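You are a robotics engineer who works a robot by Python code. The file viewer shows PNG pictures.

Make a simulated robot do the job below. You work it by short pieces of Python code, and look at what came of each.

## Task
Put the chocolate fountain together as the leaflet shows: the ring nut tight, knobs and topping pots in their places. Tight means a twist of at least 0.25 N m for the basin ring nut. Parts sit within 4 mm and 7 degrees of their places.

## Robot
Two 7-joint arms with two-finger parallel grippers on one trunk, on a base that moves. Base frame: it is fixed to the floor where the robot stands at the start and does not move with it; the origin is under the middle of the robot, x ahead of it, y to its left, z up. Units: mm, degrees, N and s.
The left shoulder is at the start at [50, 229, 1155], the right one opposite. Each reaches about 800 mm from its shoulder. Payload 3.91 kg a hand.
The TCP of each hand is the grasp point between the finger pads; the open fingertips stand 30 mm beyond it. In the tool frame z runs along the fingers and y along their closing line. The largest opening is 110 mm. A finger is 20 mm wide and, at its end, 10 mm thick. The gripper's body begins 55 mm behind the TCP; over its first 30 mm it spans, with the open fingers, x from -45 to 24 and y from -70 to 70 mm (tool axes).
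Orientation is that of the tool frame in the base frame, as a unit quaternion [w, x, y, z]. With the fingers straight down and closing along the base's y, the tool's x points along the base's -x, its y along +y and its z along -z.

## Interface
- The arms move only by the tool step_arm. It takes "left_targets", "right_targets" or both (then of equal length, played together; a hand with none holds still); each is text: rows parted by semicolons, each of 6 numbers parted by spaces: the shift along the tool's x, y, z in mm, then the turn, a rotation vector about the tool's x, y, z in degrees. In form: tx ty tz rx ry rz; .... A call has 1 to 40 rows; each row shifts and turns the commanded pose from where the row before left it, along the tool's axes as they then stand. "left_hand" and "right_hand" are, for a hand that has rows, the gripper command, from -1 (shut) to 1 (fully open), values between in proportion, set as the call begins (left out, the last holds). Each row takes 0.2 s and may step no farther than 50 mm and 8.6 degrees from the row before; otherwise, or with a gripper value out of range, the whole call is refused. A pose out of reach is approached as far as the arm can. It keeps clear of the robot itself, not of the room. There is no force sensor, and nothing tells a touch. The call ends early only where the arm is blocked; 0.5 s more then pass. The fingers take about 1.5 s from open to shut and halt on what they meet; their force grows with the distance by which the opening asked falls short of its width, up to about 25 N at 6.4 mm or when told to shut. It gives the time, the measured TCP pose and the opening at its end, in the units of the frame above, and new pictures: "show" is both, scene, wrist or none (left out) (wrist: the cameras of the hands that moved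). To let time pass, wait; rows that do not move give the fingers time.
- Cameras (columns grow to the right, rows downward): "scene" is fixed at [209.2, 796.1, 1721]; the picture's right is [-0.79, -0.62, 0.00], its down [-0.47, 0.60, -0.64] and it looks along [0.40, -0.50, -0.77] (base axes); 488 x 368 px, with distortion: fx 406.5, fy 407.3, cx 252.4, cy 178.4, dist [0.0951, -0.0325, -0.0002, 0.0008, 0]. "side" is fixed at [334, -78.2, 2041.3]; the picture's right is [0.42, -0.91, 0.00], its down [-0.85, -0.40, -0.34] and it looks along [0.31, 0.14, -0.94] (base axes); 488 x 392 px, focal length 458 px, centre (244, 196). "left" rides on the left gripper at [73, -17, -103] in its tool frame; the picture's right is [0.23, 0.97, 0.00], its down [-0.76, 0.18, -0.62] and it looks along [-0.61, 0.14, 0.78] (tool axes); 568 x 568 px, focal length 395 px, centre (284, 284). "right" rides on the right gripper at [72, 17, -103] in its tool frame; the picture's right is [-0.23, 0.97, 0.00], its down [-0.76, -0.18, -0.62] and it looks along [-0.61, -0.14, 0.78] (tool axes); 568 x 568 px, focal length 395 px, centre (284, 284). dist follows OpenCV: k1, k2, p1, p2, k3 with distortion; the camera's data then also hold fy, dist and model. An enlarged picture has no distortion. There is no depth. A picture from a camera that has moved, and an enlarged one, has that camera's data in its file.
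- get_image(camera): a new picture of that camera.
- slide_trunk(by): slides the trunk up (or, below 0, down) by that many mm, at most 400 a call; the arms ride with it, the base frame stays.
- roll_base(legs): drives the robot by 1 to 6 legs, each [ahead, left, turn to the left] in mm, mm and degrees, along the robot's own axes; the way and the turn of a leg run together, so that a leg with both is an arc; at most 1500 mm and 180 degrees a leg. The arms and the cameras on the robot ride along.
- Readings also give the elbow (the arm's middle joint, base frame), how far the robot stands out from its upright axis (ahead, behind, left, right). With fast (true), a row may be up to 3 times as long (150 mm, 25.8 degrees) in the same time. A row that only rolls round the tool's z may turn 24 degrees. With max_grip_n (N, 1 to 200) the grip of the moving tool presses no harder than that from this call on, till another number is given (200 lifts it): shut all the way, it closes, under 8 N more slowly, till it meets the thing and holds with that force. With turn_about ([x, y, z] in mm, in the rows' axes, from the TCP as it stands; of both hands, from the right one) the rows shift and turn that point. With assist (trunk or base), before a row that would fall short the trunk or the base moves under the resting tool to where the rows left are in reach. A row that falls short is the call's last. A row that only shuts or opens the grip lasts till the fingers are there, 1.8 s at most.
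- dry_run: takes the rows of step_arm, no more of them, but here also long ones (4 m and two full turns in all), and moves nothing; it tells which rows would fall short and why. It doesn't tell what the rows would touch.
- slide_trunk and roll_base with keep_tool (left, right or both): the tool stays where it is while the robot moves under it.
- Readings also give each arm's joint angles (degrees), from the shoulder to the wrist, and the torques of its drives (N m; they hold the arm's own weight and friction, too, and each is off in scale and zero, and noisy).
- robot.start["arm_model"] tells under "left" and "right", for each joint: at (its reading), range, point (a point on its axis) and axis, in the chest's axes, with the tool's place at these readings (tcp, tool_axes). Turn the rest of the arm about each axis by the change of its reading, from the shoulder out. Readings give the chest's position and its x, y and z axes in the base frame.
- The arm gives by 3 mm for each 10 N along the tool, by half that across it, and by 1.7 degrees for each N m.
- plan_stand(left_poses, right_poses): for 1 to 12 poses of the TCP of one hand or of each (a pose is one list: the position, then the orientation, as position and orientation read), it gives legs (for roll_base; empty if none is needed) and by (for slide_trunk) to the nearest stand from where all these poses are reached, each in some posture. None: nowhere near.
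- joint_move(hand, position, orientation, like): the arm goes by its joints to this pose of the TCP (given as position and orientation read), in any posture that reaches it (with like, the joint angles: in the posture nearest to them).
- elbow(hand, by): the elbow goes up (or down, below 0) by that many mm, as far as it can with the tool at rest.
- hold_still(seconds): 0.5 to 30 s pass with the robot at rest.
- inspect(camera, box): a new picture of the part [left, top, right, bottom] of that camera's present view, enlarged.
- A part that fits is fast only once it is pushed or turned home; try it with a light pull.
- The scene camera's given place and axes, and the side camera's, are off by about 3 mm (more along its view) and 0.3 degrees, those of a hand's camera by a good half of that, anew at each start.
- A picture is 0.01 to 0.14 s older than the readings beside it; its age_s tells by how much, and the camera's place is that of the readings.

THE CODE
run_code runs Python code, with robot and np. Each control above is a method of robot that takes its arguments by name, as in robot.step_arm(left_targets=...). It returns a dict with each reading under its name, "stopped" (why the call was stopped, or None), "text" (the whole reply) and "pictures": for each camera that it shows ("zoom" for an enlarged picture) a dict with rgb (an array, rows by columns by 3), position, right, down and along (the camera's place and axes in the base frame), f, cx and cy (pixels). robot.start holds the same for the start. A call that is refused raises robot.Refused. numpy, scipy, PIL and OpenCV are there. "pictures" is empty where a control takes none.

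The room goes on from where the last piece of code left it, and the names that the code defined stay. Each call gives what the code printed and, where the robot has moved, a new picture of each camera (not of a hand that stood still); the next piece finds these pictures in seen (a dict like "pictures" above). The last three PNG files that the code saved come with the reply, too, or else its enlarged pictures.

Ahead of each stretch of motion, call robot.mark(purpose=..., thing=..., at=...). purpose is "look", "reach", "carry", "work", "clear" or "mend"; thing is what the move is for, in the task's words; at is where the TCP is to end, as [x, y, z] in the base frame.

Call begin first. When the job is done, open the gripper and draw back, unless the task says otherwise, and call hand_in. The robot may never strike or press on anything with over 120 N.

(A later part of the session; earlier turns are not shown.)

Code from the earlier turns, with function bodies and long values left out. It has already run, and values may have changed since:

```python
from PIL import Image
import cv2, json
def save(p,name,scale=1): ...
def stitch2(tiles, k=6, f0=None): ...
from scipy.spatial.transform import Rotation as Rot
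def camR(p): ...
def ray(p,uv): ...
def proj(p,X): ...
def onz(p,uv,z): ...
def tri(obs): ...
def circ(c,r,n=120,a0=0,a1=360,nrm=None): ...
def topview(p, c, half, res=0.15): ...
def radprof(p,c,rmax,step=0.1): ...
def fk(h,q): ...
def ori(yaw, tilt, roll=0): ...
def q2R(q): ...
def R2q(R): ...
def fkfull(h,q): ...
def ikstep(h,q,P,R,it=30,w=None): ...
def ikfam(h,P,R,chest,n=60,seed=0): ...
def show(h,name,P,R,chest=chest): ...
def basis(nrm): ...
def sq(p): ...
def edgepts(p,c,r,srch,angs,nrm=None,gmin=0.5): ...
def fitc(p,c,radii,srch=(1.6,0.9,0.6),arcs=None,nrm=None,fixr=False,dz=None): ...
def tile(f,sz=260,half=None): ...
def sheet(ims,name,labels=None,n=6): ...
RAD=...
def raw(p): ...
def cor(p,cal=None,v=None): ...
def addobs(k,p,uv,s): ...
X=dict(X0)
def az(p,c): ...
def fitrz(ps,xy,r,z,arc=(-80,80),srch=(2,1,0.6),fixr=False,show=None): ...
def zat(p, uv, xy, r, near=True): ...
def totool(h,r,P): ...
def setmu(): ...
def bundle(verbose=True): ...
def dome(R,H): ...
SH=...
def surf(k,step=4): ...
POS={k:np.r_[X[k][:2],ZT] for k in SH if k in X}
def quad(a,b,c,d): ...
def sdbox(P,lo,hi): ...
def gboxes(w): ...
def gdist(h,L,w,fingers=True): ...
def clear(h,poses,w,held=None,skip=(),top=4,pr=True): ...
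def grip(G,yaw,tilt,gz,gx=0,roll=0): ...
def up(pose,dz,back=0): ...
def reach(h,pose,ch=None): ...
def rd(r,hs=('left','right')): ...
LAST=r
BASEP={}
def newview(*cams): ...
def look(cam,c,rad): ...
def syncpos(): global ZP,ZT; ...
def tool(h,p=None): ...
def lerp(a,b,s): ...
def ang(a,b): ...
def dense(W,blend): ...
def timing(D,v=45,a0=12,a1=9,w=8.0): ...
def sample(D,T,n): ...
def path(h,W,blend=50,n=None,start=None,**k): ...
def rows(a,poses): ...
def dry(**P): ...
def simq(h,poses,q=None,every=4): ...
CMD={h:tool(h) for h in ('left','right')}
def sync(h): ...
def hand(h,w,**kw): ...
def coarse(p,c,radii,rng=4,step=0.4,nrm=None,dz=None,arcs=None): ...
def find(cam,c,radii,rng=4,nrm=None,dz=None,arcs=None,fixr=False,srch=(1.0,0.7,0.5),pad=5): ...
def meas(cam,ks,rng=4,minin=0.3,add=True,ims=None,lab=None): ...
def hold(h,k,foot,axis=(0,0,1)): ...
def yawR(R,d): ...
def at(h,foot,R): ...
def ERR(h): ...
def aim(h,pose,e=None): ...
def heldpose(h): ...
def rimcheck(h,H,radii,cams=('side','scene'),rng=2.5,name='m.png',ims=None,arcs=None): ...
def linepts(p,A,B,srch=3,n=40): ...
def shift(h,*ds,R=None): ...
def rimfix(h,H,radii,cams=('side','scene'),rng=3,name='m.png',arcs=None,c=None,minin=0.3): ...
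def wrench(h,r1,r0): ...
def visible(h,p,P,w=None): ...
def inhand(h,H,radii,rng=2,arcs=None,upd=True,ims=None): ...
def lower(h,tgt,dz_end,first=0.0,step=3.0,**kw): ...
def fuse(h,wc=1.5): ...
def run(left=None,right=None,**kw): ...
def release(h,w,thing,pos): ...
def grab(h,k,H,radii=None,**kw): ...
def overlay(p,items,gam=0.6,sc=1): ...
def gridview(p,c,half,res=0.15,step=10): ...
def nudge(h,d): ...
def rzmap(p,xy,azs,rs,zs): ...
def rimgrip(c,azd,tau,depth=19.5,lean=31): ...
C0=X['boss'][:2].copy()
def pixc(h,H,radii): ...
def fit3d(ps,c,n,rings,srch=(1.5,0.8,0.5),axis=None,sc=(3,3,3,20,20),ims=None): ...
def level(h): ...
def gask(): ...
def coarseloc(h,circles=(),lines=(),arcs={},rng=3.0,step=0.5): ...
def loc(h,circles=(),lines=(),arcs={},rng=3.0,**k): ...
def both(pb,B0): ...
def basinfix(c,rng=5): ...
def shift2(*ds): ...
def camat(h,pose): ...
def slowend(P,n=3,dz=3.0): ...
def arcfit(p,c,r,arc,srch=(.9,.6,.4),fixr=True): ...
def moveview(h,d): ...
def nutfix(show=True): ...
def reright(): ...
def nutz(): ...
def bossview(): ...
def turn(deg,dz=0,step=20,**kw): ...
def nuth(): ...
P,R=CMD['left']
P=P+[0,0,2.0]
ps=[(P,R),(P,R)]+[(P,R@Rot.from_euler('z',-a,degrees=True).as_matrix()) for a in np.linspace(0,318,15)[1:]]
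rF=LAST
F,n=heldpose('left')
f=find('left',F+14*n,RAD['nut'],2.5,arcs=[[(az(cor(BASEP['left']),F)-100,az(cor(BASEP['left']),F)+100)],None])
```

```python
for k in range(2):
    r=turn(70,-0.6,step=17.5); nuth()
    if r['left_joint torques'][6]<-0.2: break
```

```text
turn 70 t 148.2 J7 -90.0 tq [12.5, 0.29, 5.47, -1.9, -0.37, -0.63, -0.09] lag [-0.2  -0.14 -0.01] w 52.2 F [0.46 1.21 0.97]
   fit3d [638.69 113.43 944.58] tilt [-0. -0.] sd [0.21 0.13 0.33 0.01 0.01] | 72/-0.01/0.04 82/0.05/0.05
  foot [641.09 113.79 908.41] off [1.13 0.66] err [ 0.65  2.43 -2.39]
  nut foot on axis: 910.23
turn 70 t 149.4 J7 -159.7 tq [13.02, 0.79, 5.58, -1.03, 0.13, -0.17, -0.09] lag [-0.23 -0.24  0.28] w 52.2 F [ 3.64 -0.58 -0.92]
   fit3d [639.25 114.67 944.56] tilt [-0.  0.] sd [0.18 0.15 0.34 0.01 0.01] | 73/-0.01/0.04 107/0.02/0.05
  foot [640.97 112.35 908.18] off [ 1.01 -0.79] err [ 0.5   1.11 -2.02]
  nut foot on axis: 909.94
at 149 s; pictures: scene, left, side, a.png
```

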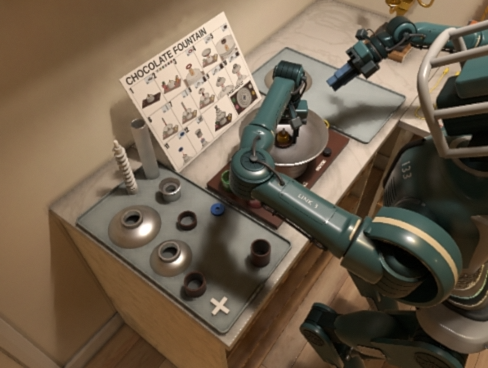

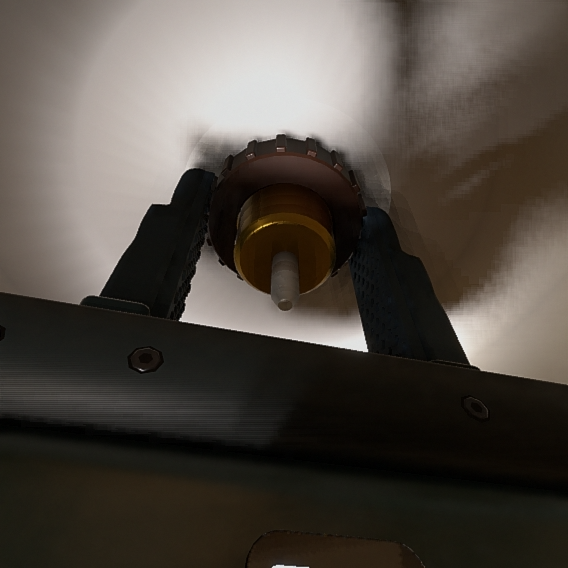

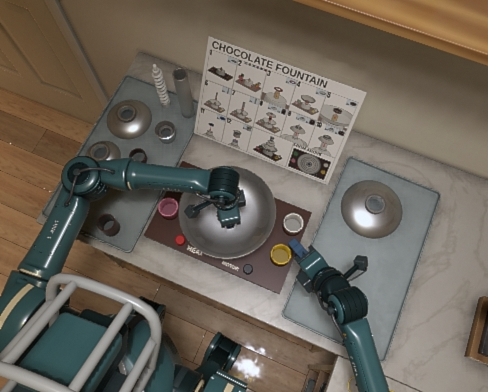

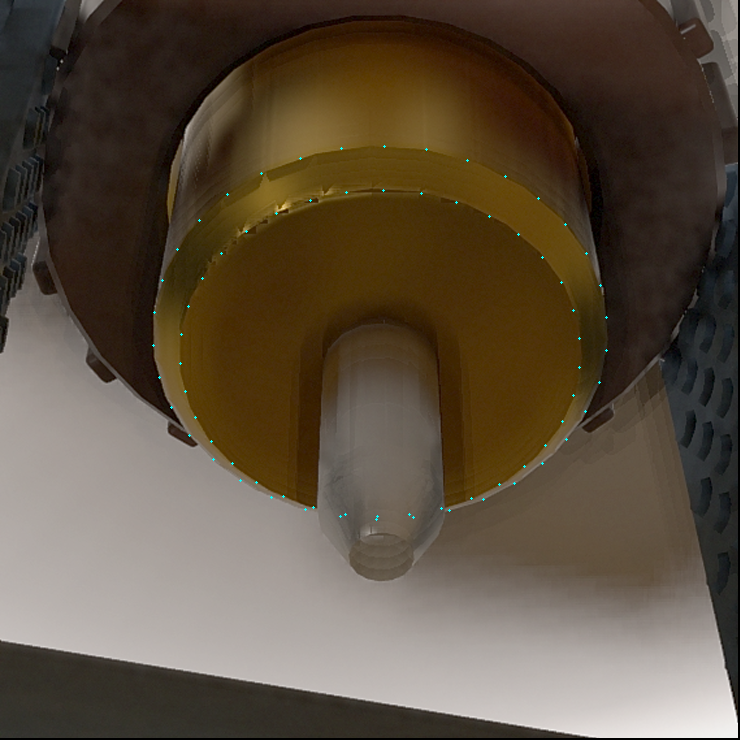

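```python
P,R=CMD['left']; P=P+[0,0,1.2]
ps=[(P,R),(P,R)]+[(P,R@Rot.from_euler('z',-a,degrees=True).as_matrix()) for a in np.linspace(0,260,12)[1:]]
run(left=ps,wl=63); rO=LAST
hand('left',0,max_grip_n=16); rF=LAST; nuth()
for a in (70,35,35,30,30):
    r=turn(a,-a/200,step=12); nuth()
    if r['left_joint torques'][6]<-0.2: break
```

```text
left n 13 t 152.4 tcp [640.36 112.78 945.01] -cmd [-0.01  1.45 -0.96] [-0.05  0.01  0.02] w 63.1 
   q [ 107.    6. -103.   79.  -71.   83.   98.] elb [521.4, 387.2, 1166.5] chest z 1077.5 tq [13.31, 1.44, 5.22, -2.59, 0.11, -0.02, -0.04]
left n 1 t 153.2 tcp [639.31 112.96 945.46] -cmd [-1.06  1.63 -0.5 ] [0.05 0.1  0.07] w 52.7 
   q [ 107.    6. -103.   79.  -71.   83.   98.] elb [521.1, 389.8, 1163.7] chest z 1077.4 tq [13.0, 0.66, 5.52, -3.24, -0.35, -0.7, -0.04]
   fit3d [640.68 114.12 945.32] tilt [0. 0.] sd [0.17 0.16 0.36 0.01 0.01] | 70/-0.02/0.03 96/0.06/0.06
  foot [638.49 112.11 908.38] off [-1.47 -1.03] err [-1.78  0.65 -3.02]
  nut foot on axis: 910.96
turn 70 t 154.8 J7 29.7 tq [12.95, 0.28, 6.22, -1.76, 0.23, -0.7, -0.09] lag [-0.03 -0.16 -0.29] w 52.4 F [ 3.14  0.83 -0.94]
   fit3d [640.51 112.25 944.83] tilt [ 0. -0.] sd [0.2  0.13 0.36 0.01 0.01] | 71/-0.03/0.03 107/0.04/0.04
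  foot [638.3  114.15 907.88] off [-1.66  1.01] err [-2.06  2.71 -3.17]
  nut foot on axis: 910.63
turn 35 t 155.8 J7 -4.9 tq [12.68, -1.21, 6.23, -1.21, 0.64, -0.65, -0.1] lag [ 0.16 -0.42 -0.29] w 52.4 F [ 5.32  1.45 -0.63]
   fit3d [639.75 112.74 944.64] tilt [-0. -0.] sd [0.11 0.21 0.34 0.01 0.01] | 71/-0.02/0.04 109/0.03/0.03
  foot [639.33 114.92 907.72] off [-0.63  1.78] err [-1.17  3.31 -3.15]
  nut foot on axis: 910.39
turn 35 t 156.8 J7 -40.0 tq [12.63, -0.72, 6.42, -1.09, 0.79, -0.82, -0.1] lag [-0.01 -0.51 -0.02] w 52.4 F [ 5.59  2.17 -0.87]
   fit3d [639.74 113.1  944.72] tilt [-0. -0.] sd [0.08 0.23 0.33 0.01 0.01] | 72/-0.02/0.06 87/0.03/0.03
  foot [640.4  114.89 907.39] off [0.43 1.75] err [-0.17  3.33 -3.31]
  nut foot on axis: 909.90
turn 30 t 157.8 J7 -69.5 tq [12.96, -0.92, 6.42, -0.85, 0.53, -0.74, -0.07] lag [-0.1  -0.49 -0.33] w 52.4 F [ 4.91  1.7  -1.23]
   fit3d [639.2  112.93 945.  ] tilt [-0. -0.] sd [0.16 0.19 0.33 0.01 0.01] | 71/-0.01/0.04 80/0.03/0.04
  foot [641.13 114.37 907.16] off [1.17 1.23] err [ 0.51  2.91 -3.39]
  nut foot on axis: 909.51
turn 30 t 158.7 J7 -99.5 tq [12.69, -0.9, 6.38, -0.85, 0.64, -0.72, -0.06] lag [-0.18 -0.22 -0.19] w 52.4 F [ 5.37  1.69 -1.07]
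   fit3d [639.07 113.38 944.44] tilt [-0. -0.] sd [0.22 0.1  0.33 0.01 0.01] | 70/-0.00/0.03 80/0.03/0.05
  foot [641.47 113.64 906.98] off [1.51 0.5 ] err [ 0.99  2.29 -3.42]
  nut foot on axis: 909.19
at 159 s; pictures: scene, left, side, a.png
```

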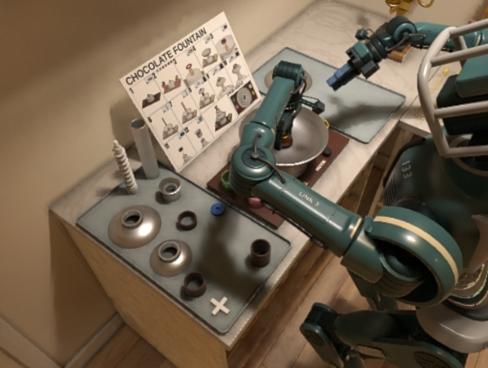

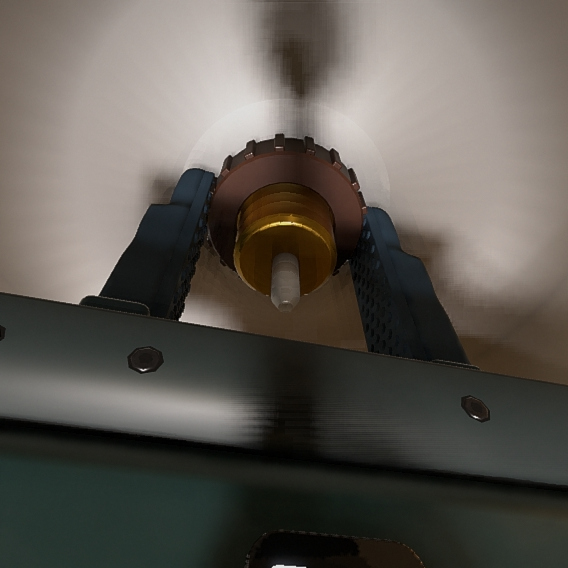

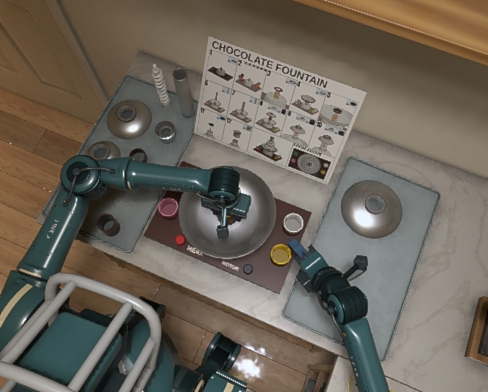

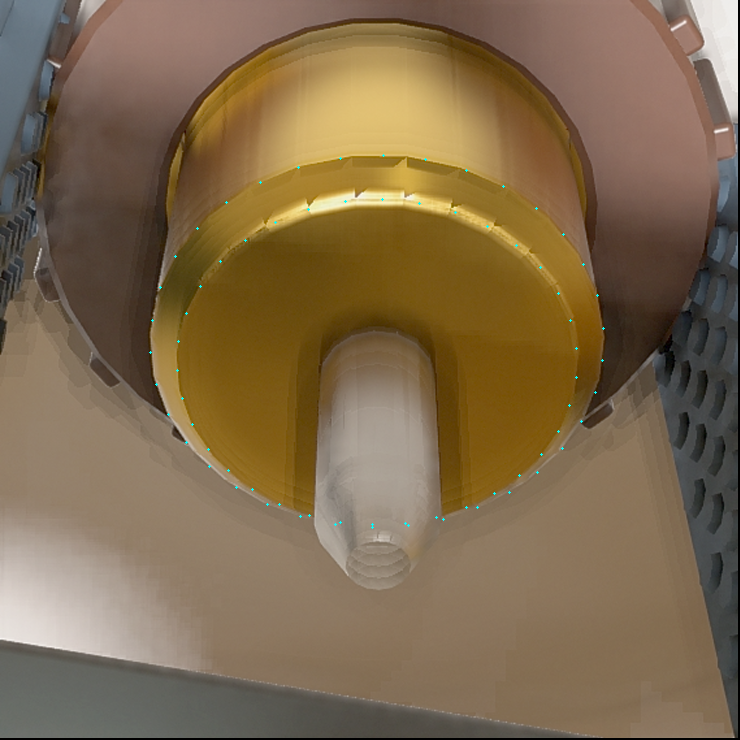

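```python
def nutdepth():
    p=look('left',np.r_[C0,935],34); a=az(p,C0)
    fb=fitc(p,coarse(p,X['bossE'].copy(),[15.5,13.5],2.5,0.25,dz=[0,2],arcs=[[(a-100,a+100)],None]),[15.5,13.5],dz=[0,2],arcs=[[(a-110,a+110)],None],srch=(.6,.4,.3))
    xy=fb['c'][:2]; sh=[]
    o=[fitrz([p],xy,r,z0,arc=ar,srch=(1.2,.6,.3),fixr=True,show=sh) for r,z0,ar in ((17.15,924.5,(-60,60)),(25.95,924.5,(-60,60)))]
    print('boss r',fb['r'],'nut top',o); Image.fromarray(overlay(p,[(np.r_[xy,o[0][1]],17.15),(np.r_[xy,o[0][1]],25.95),(np.r_[xy,o[0][1]-14],26.4),(np.r_[xy,911],38.5)],sc=1.7)).save('a.png')
nutdepth()
newview('side','scene')
fs=[find(cam,X['basinP'],[122.1],2,pad=6) for cam in ('side','scene')]; print([ (f['c'],f['r'],f['inl']) for f in fs],tri([(f['p'],f['uv']) for f in fs]),X['basinP'])
reright(); pR=look('right',np.r_[C0,915],45); Image.fromarray(overlay(pR,[(np.r_[C0,924.5],25.95),(np.r_[C0,911],26.4)],sc=1.7)).save('c.png')
```

```text
boss r [15.46 13.59] nut top [(np.float64(17.15), np.float64(926.71), 0.14), (np.float64(25.95), np.float64(924.33), 0.05)]
[(array([640.64, 113.25, 951.81]), array([122.07]), np.float64(0.7583333333333333)), (array([640.54, 113.2 , 951.81]), array([122.01]), np.float64(0.44166666666666665))] (array([640.58, 113.23, 951.84]), array([0.05, 0.05])) [640.62 113.28 951.81]
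  loc shift [ 0.29 -1.52 -0.45] +- [0.31 0.23 0.27] | basinP:156/-0.01/0.16 whiteP:65/-0.19/0.19 whiteP:70/0.05/0.05 yellowP:119/-0.12/0.12 yellowP:120/0.03/0.05 right:108/0.06/0.06
  tcp [ 601.64  -95.88 1019.66] -cmd [ 1.64 -0.88 -0.34]
at 159 s; pictures: a.png, b.png, c.png
```

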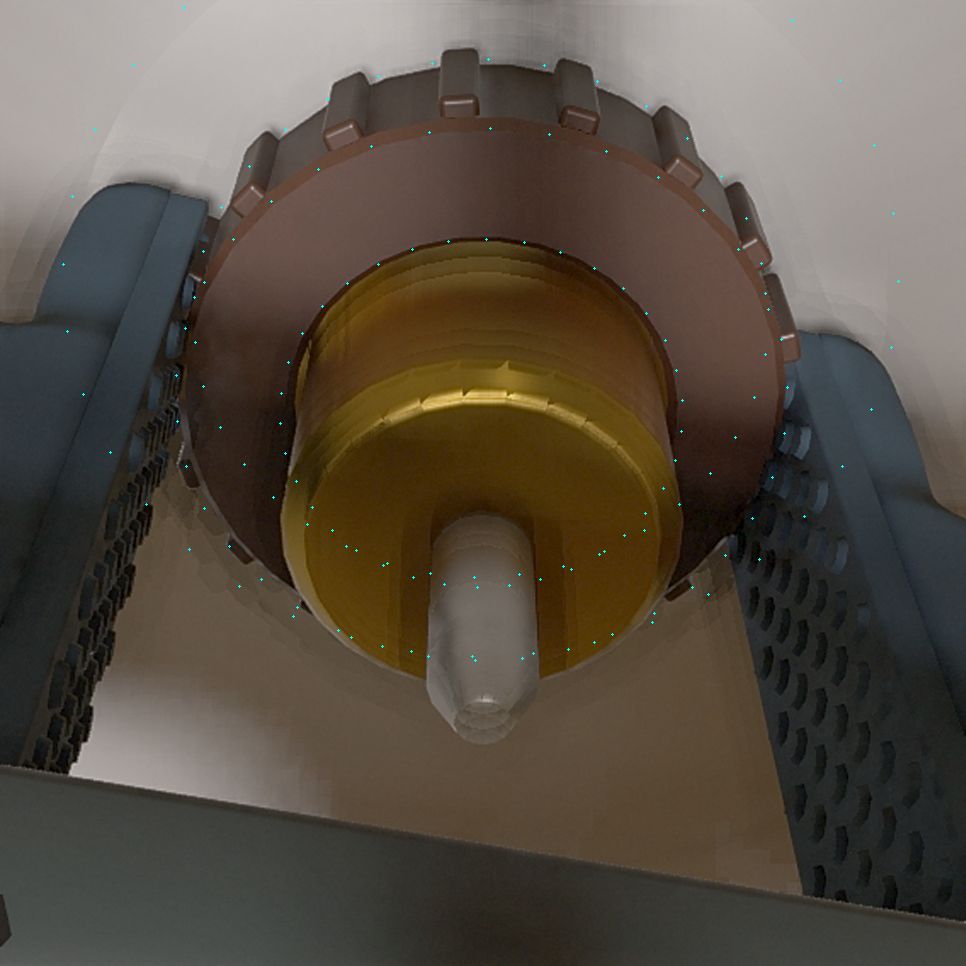

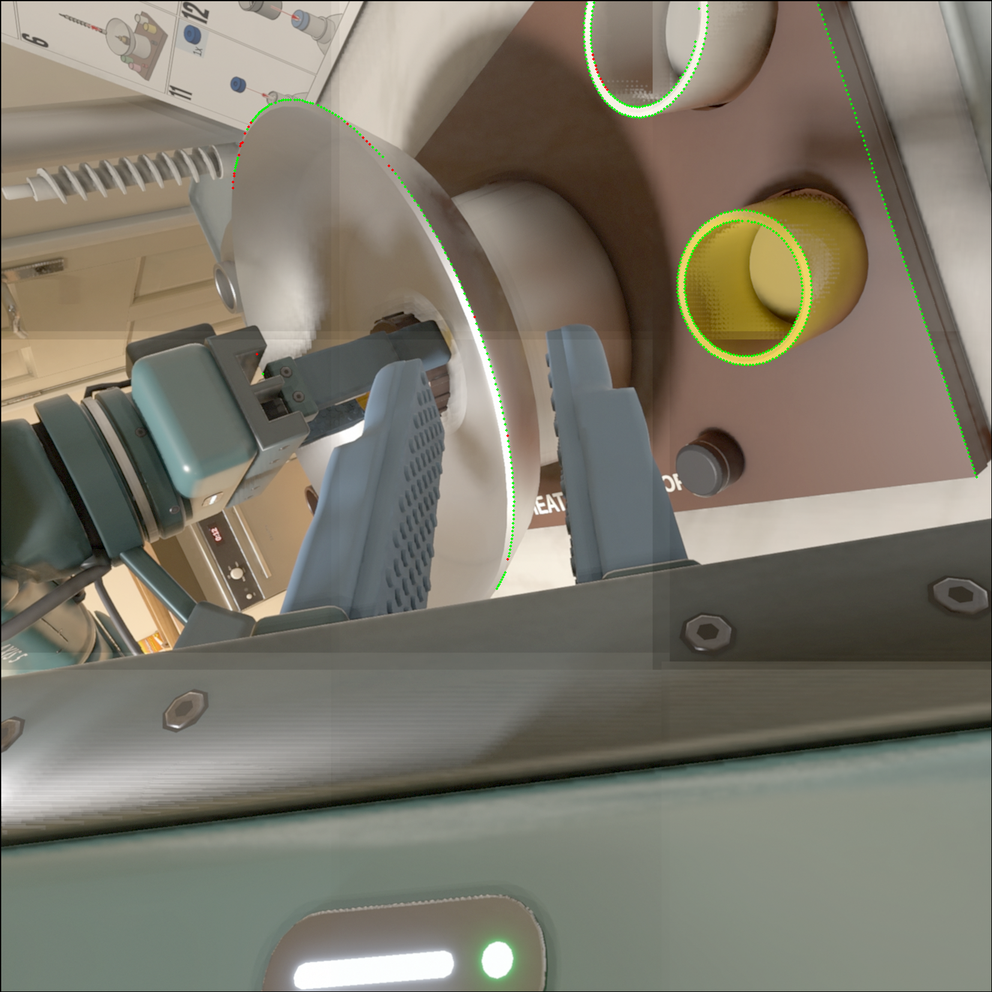

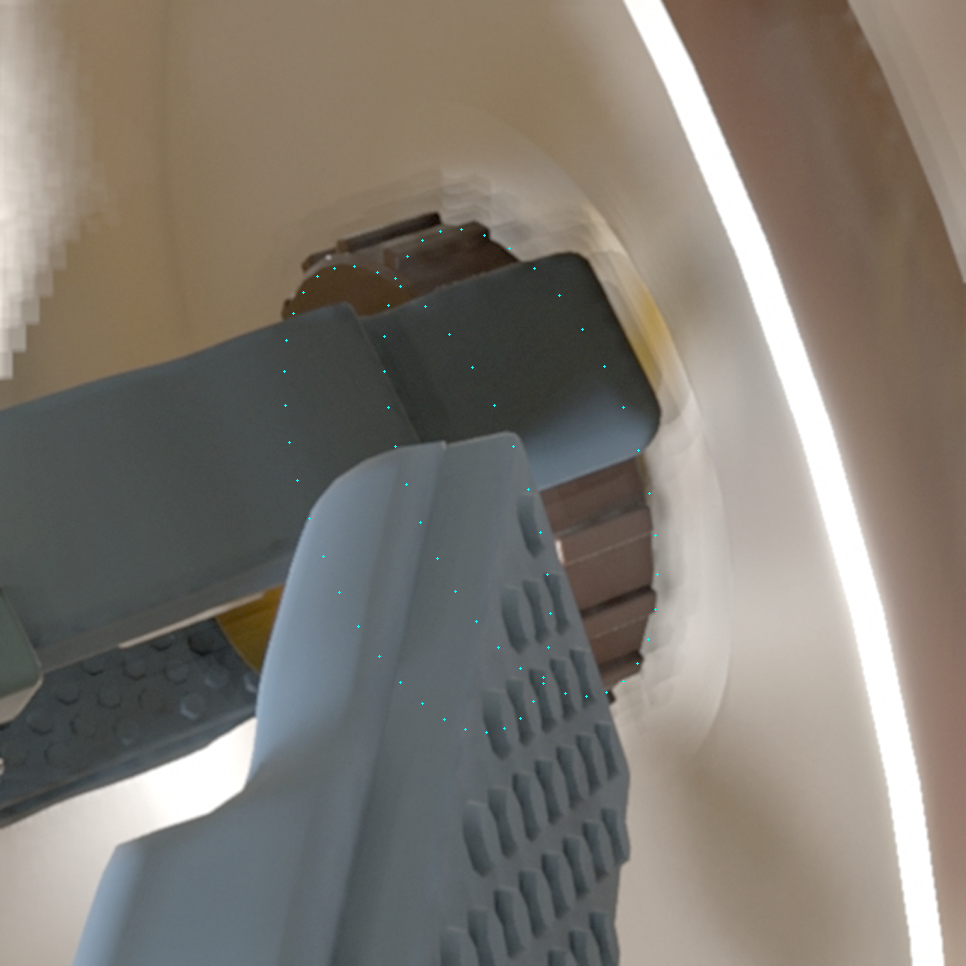

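```python
import inspect as _ins
robot.mark(purpose='work',thing='basin ring nut',at=CMD['left'][0].round(0).tolist())
r=turn(30,-0.1,step=12)
print(r["left joints allow a turn about the tool's z of"])
```

```text
turn 30 t 159.6 J7 -129.7 tq [13.64, -0.15, 6.48, -0.59, 0.54, -0.23, -0.06] lag [-0.13 -0.13  0.2 ] w 52.4 F [ 5.93 -0.82 -3.14]
[40.0, -330.0]
at 160 s; pictures: scene, left, side
```

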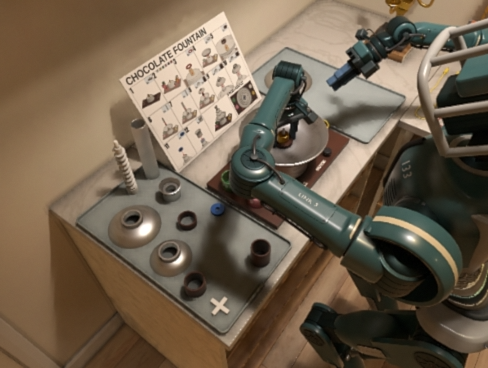

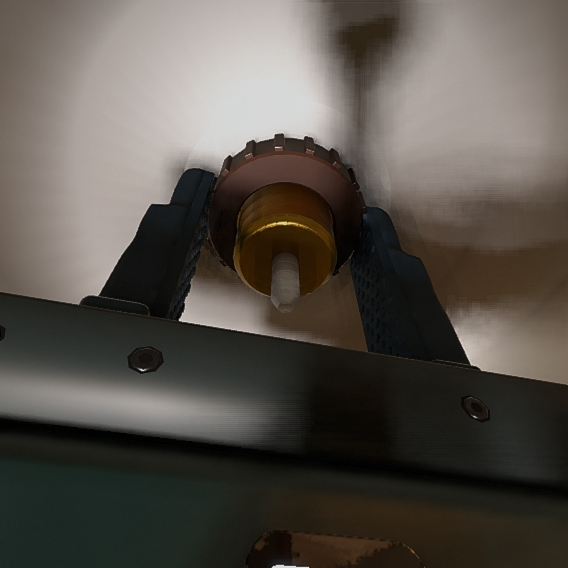

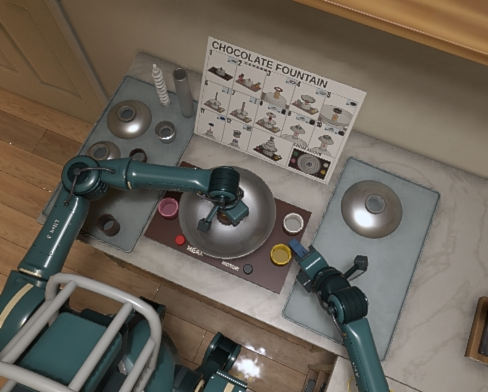

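```python
r=turn(34,-0.1,step=12)
print(r["left joints allow a turn about the tool's z of"])
```

```text
turn 34 t 160.5 J7 -163.6 tq [13.76, -0.33, 6.78, -0.39, 0.67, -0.34, -0.09] lag [-0.17 -0.06  0.14] w 52.4 F [ 6.39 -0.14 -3.73]
[0.0, -340.0]
at 161 s; pictures: scene, left, side
```

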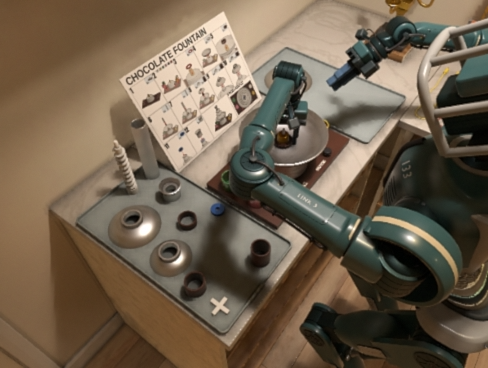

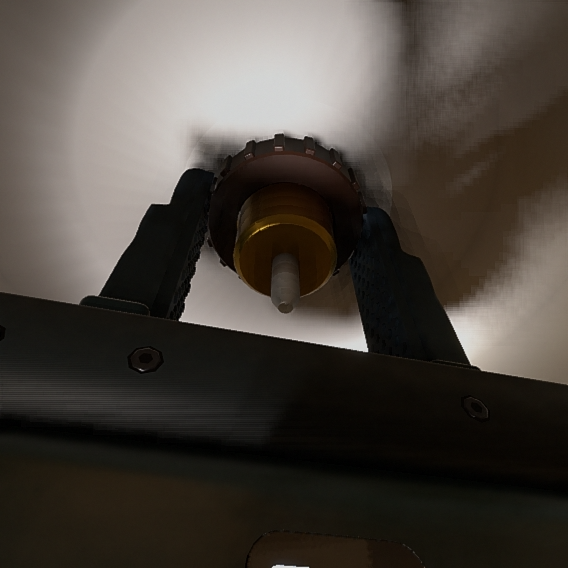

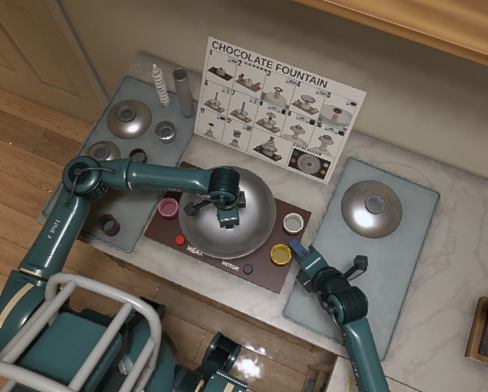

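```python
print(nuth())
print(CMD['left'], tool('left'))
```

```text
   fit3d [639.02 114.51 945.  ] tilt [-0.  0.] sd [0.29 0.18 0.53 0.01 0.01] | 52/-0.01/0.05 69/0.03/0.05
  foot [640.65 112.26 907.35] off [ 0.69 -0.88] err [ 0.27  0.96 -2.85]
  nut foot on axis: 908.93
908.9262138302817
(array([640.37, 111.32, 944.76]), array([[-0.56,  0.83,  0.  ],
       [ 0.83,  0.56,  0.  ],
       [ 0.  ,  0.  , -1.  ]])) (array([640.64, 112.28, 941.92]), array([[-0.56,  0.83,  0.  ],
       [ 0.83,  0.56,  0.  ],
       [-0.  ,  0.  , -1.  ]]))
at 161 s; pictures: a.png
```

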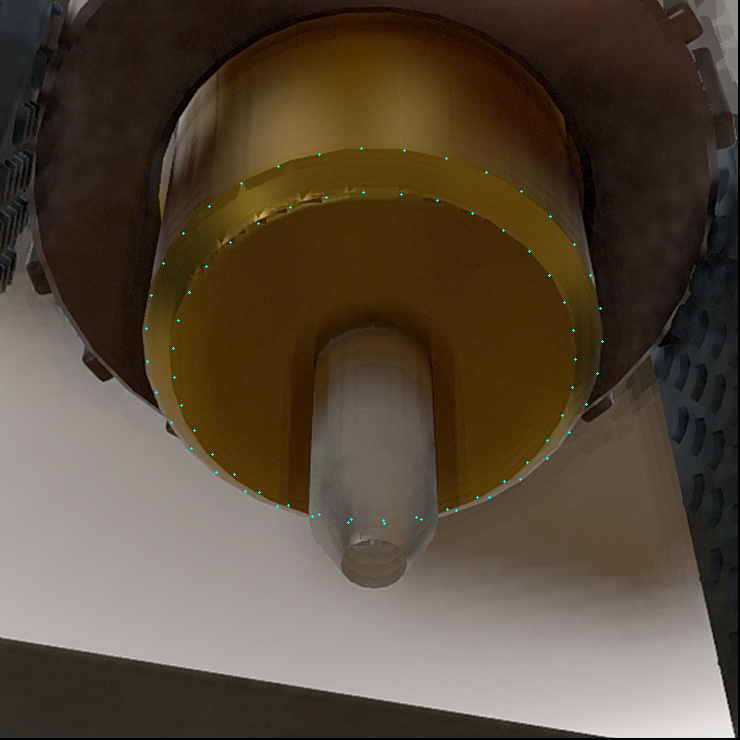

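```python
P,R=CMD['left']; P=P+[0,0,1]
ps=[(P,R),(P,R)]+[(P,R@Rot.from_euler('z',-a,degrees=True).as_matrix()) for a in np.linspace(0,240,11)[1:]]
run(left=ps,wl=63); hand('left',0,max_grip_n=16)
rF=LAST
r=turn(40,-0.1,step=14)
```

```text
left n 12 t 163.6 tcp [639.87 112.59 944.4 ] -cmd [-0.5   1.27 -1.36] [-0.17  0.09  0.07] w 63.4 
   q [ 106.    6. -101.   79.  -72.   84.   74.] elb [524.3, 387.1, 1159.8] chest z 1078.0 tq [13.1, 1.7, 5.04, -2.06, 0.16, -0.14, -0.07]
left n 1 t 164.6 tcp [639.68 113.29 944.71] -cmd [-0.69  1.97 -1.06] [-0.16  0.13  0.02] w 52.9 
   q [ 106.    6. -101.   79.  -72.   84.   74.] elb [524.3, 387.1, 1159.8] chest z 1078.0 tq [13.3, 1.03, 5.3, -2.26, 0.04, -0.17, -0.01]
turn 40 t 165.6 J7 35.1 tq [12.81, 0.06, 6.0, -1.95, 0.19, -0.71, -0.13] lag [-0.07 -0.33  0.14] w 52.9 F [-0.08  3.    0.52]
at 166 s; pictures: scene, left, side
```

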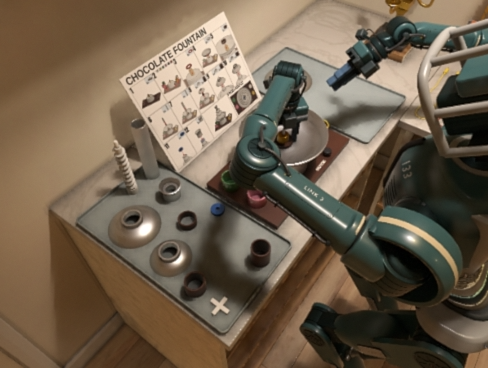

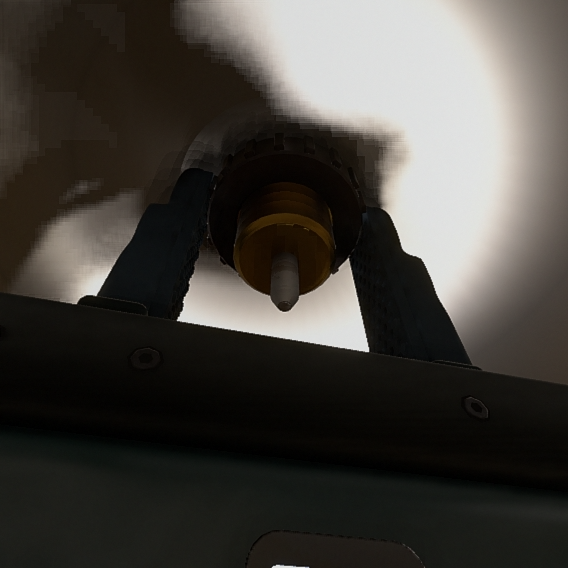

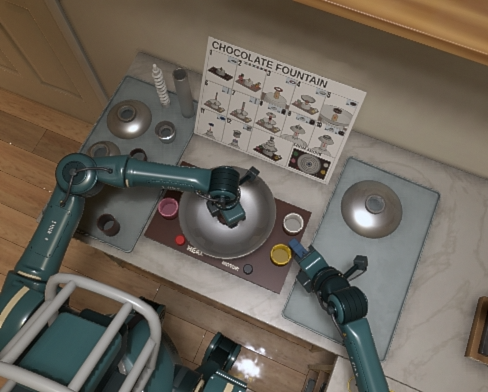

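```python
for i in range(3):
    r=turn(30,-0.1,step=15)
    if r['stopped'] or r['left_joint torques'][6]<-0.24: break
```

```text
turn 30 t 166.6 J7 5.4 tq [12.94, -0.42, 5.9, -1.86, 0.14, -0.67, -0.08] lag [-0.04 -0.18  0.27] w 52.9 F [-0.07  2.91  0.57]
turn 30 t 167.3 J7 -23.9 tq [13.6, -1.06, 6.62, -1.31, 0.45, -0.61, -0.1] lag [ 0.03 -0.3  -0.21] w 52.9 F [ 1.73  3.21 -1.49]
turn 30 t 168.2 J7 -53.9 tq [12.94, 0.41, 6.17, -1.76, 0.25, -0.7, -0.12] lag [-0.02 -0.34  0.01] w 52.9 F [ 0.26  2.91 -0.16]
at 168 s; pictures: scene, left, side
```

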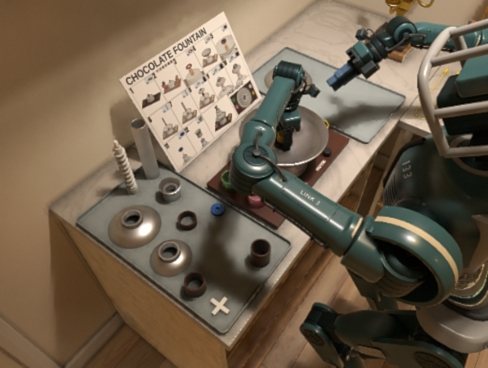

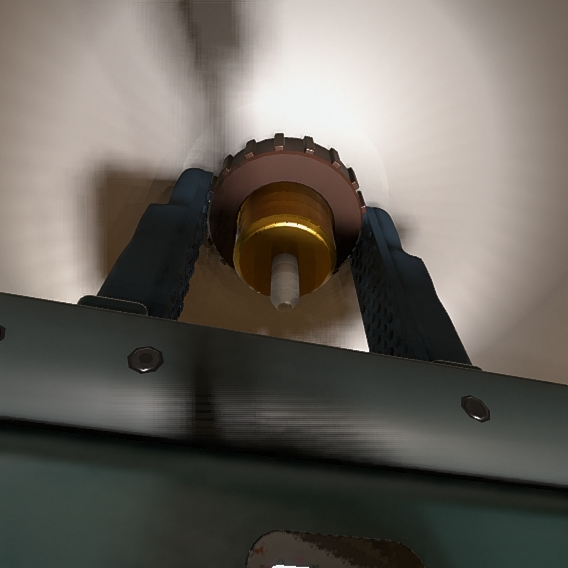

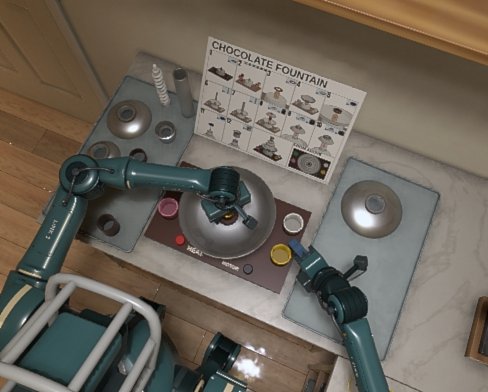

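```python
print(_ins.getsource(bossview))
nuth()
newview('left','right','side','scene')
p=look('left',np.r_[C0,925],34)
pr=look('right',np.r_[C0,925],40)
ps=look('side',np.r_[C0,925],40)
save(np.hstack([cv2.resize(q['rgb'],(700,700)) for q in (p,pr,ps)]),'b.png') if False else None
from PIL import Image
Image.fromarray(np.hstack([cv2.resize(q['rgb'],(640,640)) for q in (p,pr)])).save('b.png')
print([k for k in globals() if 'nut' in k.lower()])
```

```text
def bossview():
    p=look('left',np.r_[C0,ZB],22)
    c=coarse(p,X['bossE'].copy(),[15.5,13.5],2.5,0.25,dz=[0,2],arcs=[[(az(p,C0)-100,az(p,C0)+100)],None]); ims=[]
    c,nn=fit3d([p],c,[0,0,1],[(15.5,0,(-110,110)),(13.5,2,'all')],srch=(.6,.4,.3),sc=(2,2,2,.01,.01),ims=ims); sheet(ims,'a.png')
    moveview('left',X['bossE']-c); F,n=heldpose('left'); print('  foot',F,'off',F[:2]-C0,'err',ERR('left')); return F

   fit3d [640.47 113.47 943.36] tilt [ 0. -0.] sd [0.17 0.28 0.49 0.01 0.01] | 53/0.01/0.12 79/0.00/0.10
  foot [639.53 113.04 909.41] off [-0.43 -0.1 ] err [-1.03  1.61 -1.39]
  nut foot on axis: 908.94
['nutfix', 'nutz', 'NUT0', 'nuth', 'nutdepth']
at 168 s; pictures: a.png, b.png
```

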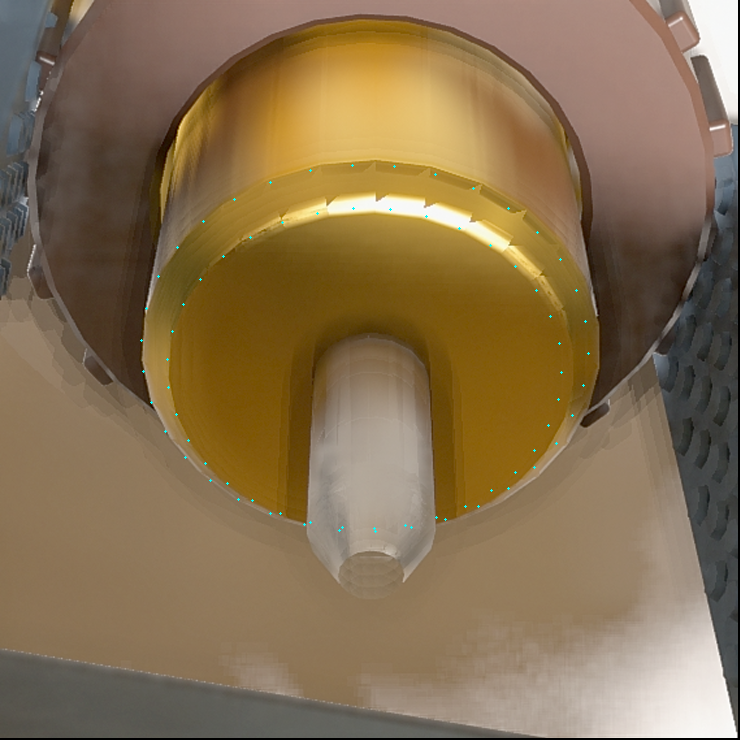

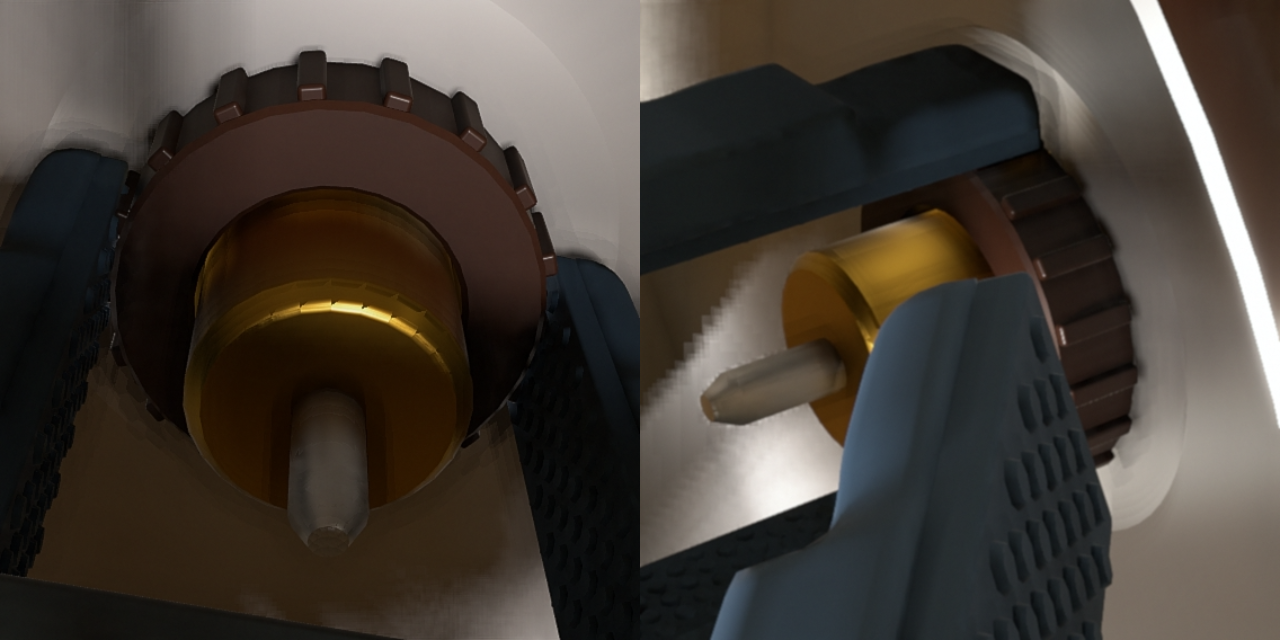

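```python
try:
    print(nutdepth())
except Exception as e: print(e)
```

```text
boss r [15.83 13.74] nut top [(np.float64(17.15), np.float64(922.74), 0.1), (np.float64(25.95), np.float64(922.26), 0.05)]
None
at 168 s; pictures: a.png
```

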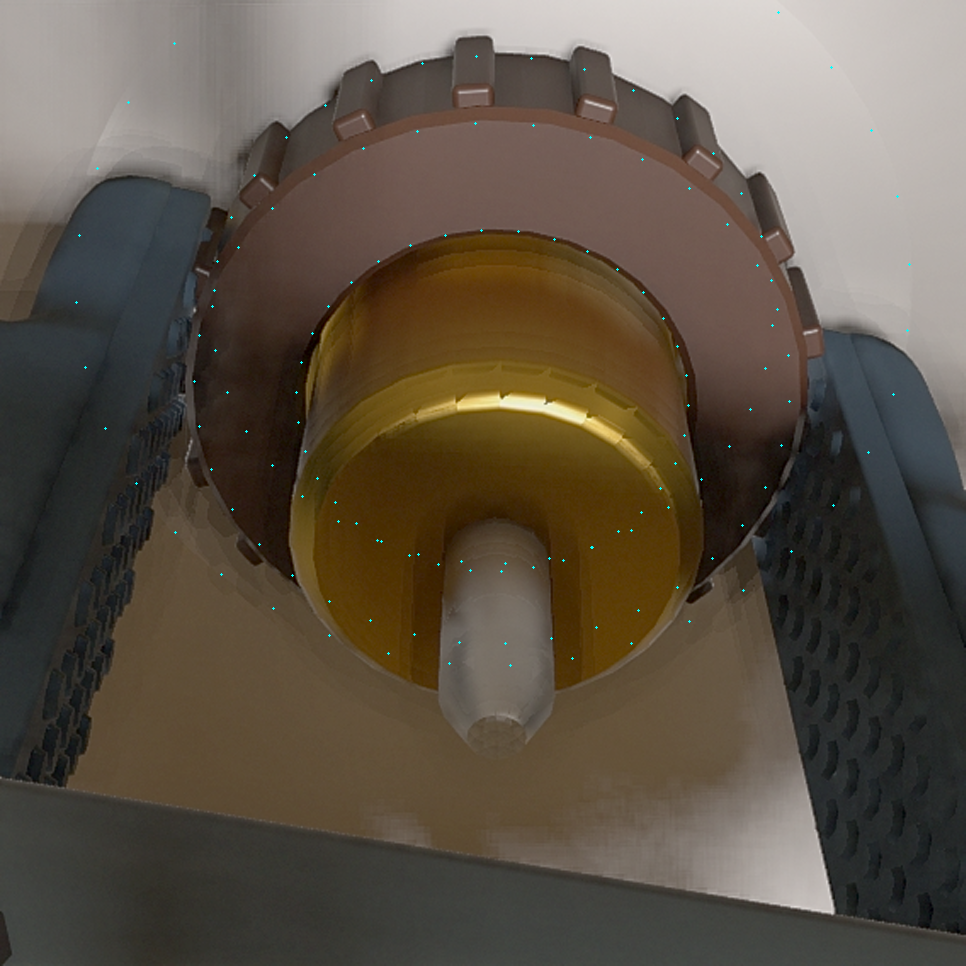

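```python
print([k for k in X]); print(RAD.keys())
print(SH['basin'] if 'basin' in SH else SH.keys())
print(SH['nut'])
print(POS)
ims=[];lab=[]
ob=[]
for cam in ('side','scene'):
    o=meas(cam,['basinP'],add=False,ims=ims,lab=lab)
    if 'basinP' in o: ob.append((o['basinP']['p'],o['basinP']['uv']))
if len(ob)>1: print(tri(ob))
print(X['basinP'])
```

```text
['pink', 'augertip', 'tube', 'crown', 'tierM', 'tierS', 'spS', 'blue', 'spM', 'green', 'yellow', 'gasket', 'nut', 'spL', 'heat', 'motor', 'drive', 'boss', 'cFL', 'cBL', 'cBR', 'cFR', 'hBL', 'hFL', 'hBR', 'hFR', 'white', 'black', 'red', 'tierL', 'basinhole', 'basin', 'auger', 'housetop', 'whiteP', 'hfoot', 'yellowP', 'greenP', 'tierLf', 'pinkP', 'basinP', 'bossE', 'bossT', 'holeP']
dict_keys(['pink', 'green', 'yellow', 'white', 'tube', 'crown', 'tierM', 'tierS', 'tierL', 'spS', 'spM', 'spL', 'blue', 'gasket', 'nut', 'hBL', 'hFL', 'hBR', 'hFR', 'basinhole', 'black', 'red', 'boss', 'housetop', 'whiteP', 'basin', 'hfoot', 'yellowP', 'greenP', 'tierLf', 'pinkP', 'basinP', 'bossE', 'bossT', 'holeP'])
[(17.5, 0), (39, 0), (107.5, 17.5), (122, 42), (119.7, 43), (106, 19.8), (38.5, 3), (17.5, 3)]
[(28.3, 0), (28.3, 13.5), (16, 13.5)]
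{'spL': array([496.28, 401.37, 823.31]), 'spM': array([568.87, 554.13, 823.31]), 'spS': array([709.59, 435.57, 823.31]), 'tierL': array([ 851.24, -226.5 ,  823.31]), 'tierM': array([811.8 , 526.92, 823.31]), 'tierS': array([671.52, 534.16, 823.31]), 'blue': array([674.98, 357.02, 823.31]), 'gasket': array([639.96, 113.14, 903.42]), 'nut': array([498.11, 478.34, 823.31]), 'tube': array([906.22, 376.64, 823.31]), 'auger': array([904.71, 451.24, 823.31]), 'crown': array([809.4 , 396.27, 823.31]), 'pink': array([604.7 , 274.5 , 829.07]), 'green': array([694.2 , 276.5 , 829.07]), 'yellow': array([614.8 , -50.3 , 829.07]), 'white': array([706.2 , -46.8 , 829.07]), 'black': array([547.  ,  12.3 , 840.27]), 'red': array([541.  , 207.7 , 840.27]), 'heat': array([540.93, 207.82, 838.07]), 'motor': array([547.23,  12.11, 838.07]), 'housing': array([639.96, 113.14, 838.07]), 'basin': array([640.62, 113.28, 908.31]), 'cross': array([495.7 , 553.7 , 823.31])}
   side basinP d [ 0.07 -0.07] r [122.08] inl 0.77 
   scene basinP d [ 0.06 -0.08] r [122.04] inl 0.51 
(array([640.68, 113.21, 951.81]), array([0., 0.]))
[640.62 113.28 951.81]
at 168 s; pictures: 1073_zoom.png, 1074_zoom.png
```

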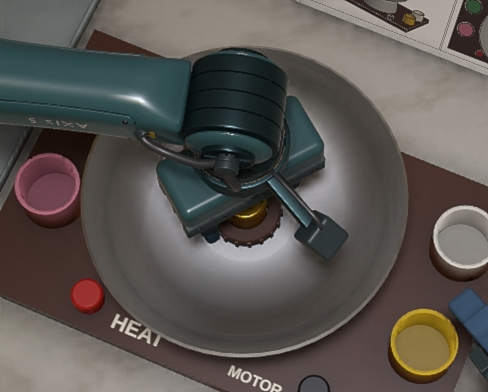

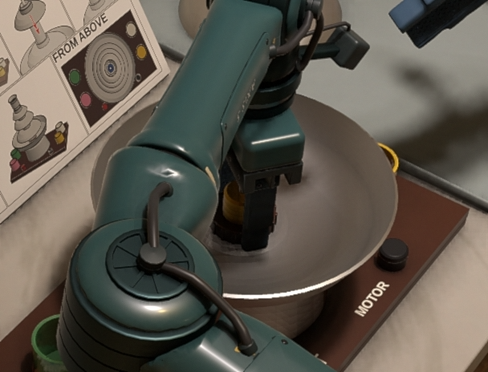

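```python
for i in range(4):
    r=turn(27,-0.1,step=14)
    if r['stopped'] or r['left_joint torques'][6]<-0.24: break
```

```text
turn 27 t 168.9 J7 -80.5 tq [13.93, -0.22, 5.38, -1.22, -0.39, -0.49, -0.27] lag [-0.07 -0.07 -0.47] w 52.9 F [-1.54  1.58  0.32]
at 169 s; pictures: scene, left, side
```

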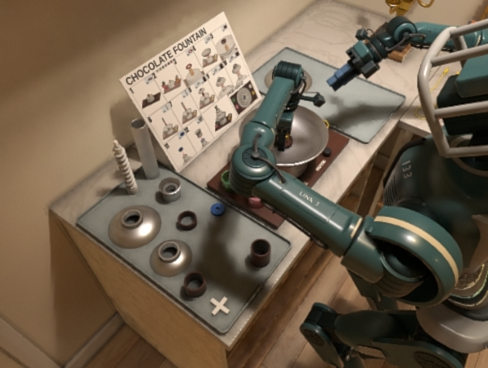

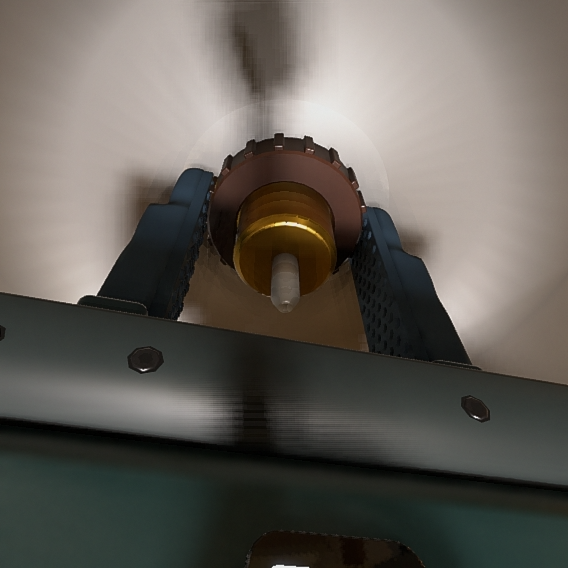

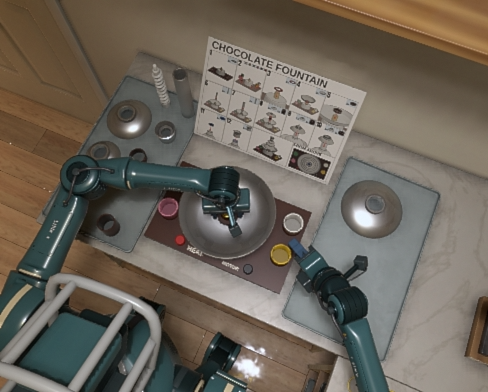

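```python
r=turn(8,0,step=4)
```

```text
turn 8 t 169.7 J7 -88.4 tq [13.16, 0.37, 5.95, -1.55, -0.33, -0.59, -0.3] lag [-0.14  0.   -0.55] w 52.9 F [-1.68  2.01  0.13]
at 170 s; pictures: scene, left, side
```

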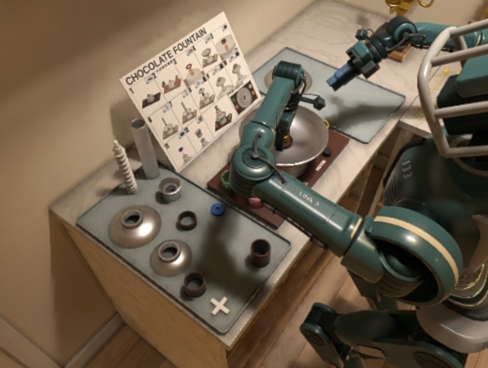

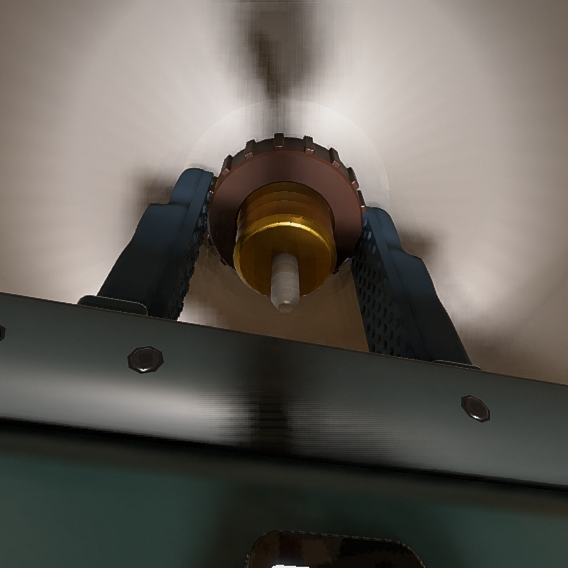

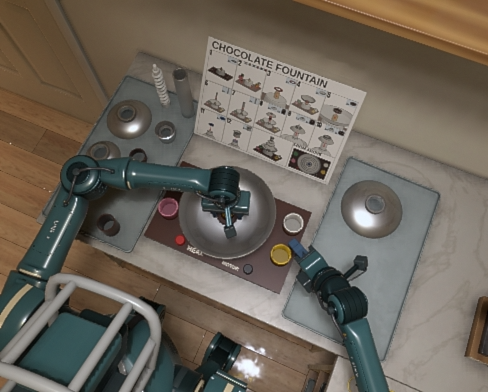

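```python
r=turn(20,0,step=7)
```

```text
turn 20 t 170.8 J7 -108.4 tq [13.33, -0.09, 6.1, -0.89, 0.15, -0.71, -0.2] lag [-0.31  0.09 -0.26] w 52.3 F [ 0.36  3.08 -0.27]
at 171 s; pictures: scene, left, side
```

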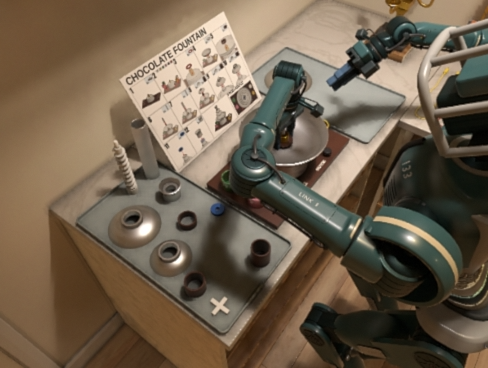

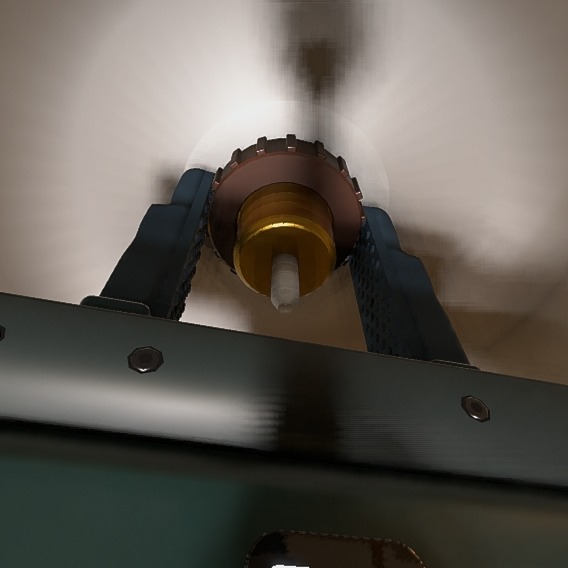

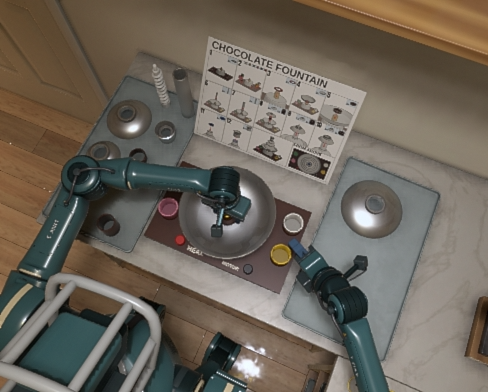

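```python
def ribs():
    p=look('left',np.r_[C0,925],34); return p['rgb']
a=ribs()
hand('left',0,max_grip_n=200)
r=turn(12,0,step=4)
b=ribs()
Image.fromarray(np.hstack([a,b])).save('b.png')
```

```text
left n 1 t 171.2 tcp [639.33 113.46 944.46] -cmd [-1.04  2.13 -0.8 ] [0.32 0.09 0.15] w 52.1 
   q [  98.    7.  -90.   79.  -83.   93. -109.] elb [531.5, 389.1, 1118.7] chest z 1078.0 tq [13.5, -1.05, 6.28, -1.37, -0.24, -1.08, -0.3]
turn 12 t 172.0 J7 -119.7 tq [13.39, -0.94, 5.89, -0.87, -0.07, -0.52, -0.45] lag [-0.23  0.06 -0.89] w 51.9 F [ 0.01  2.36 -0.05]
at 172 s; pictures: scene, left, side, b.png
```

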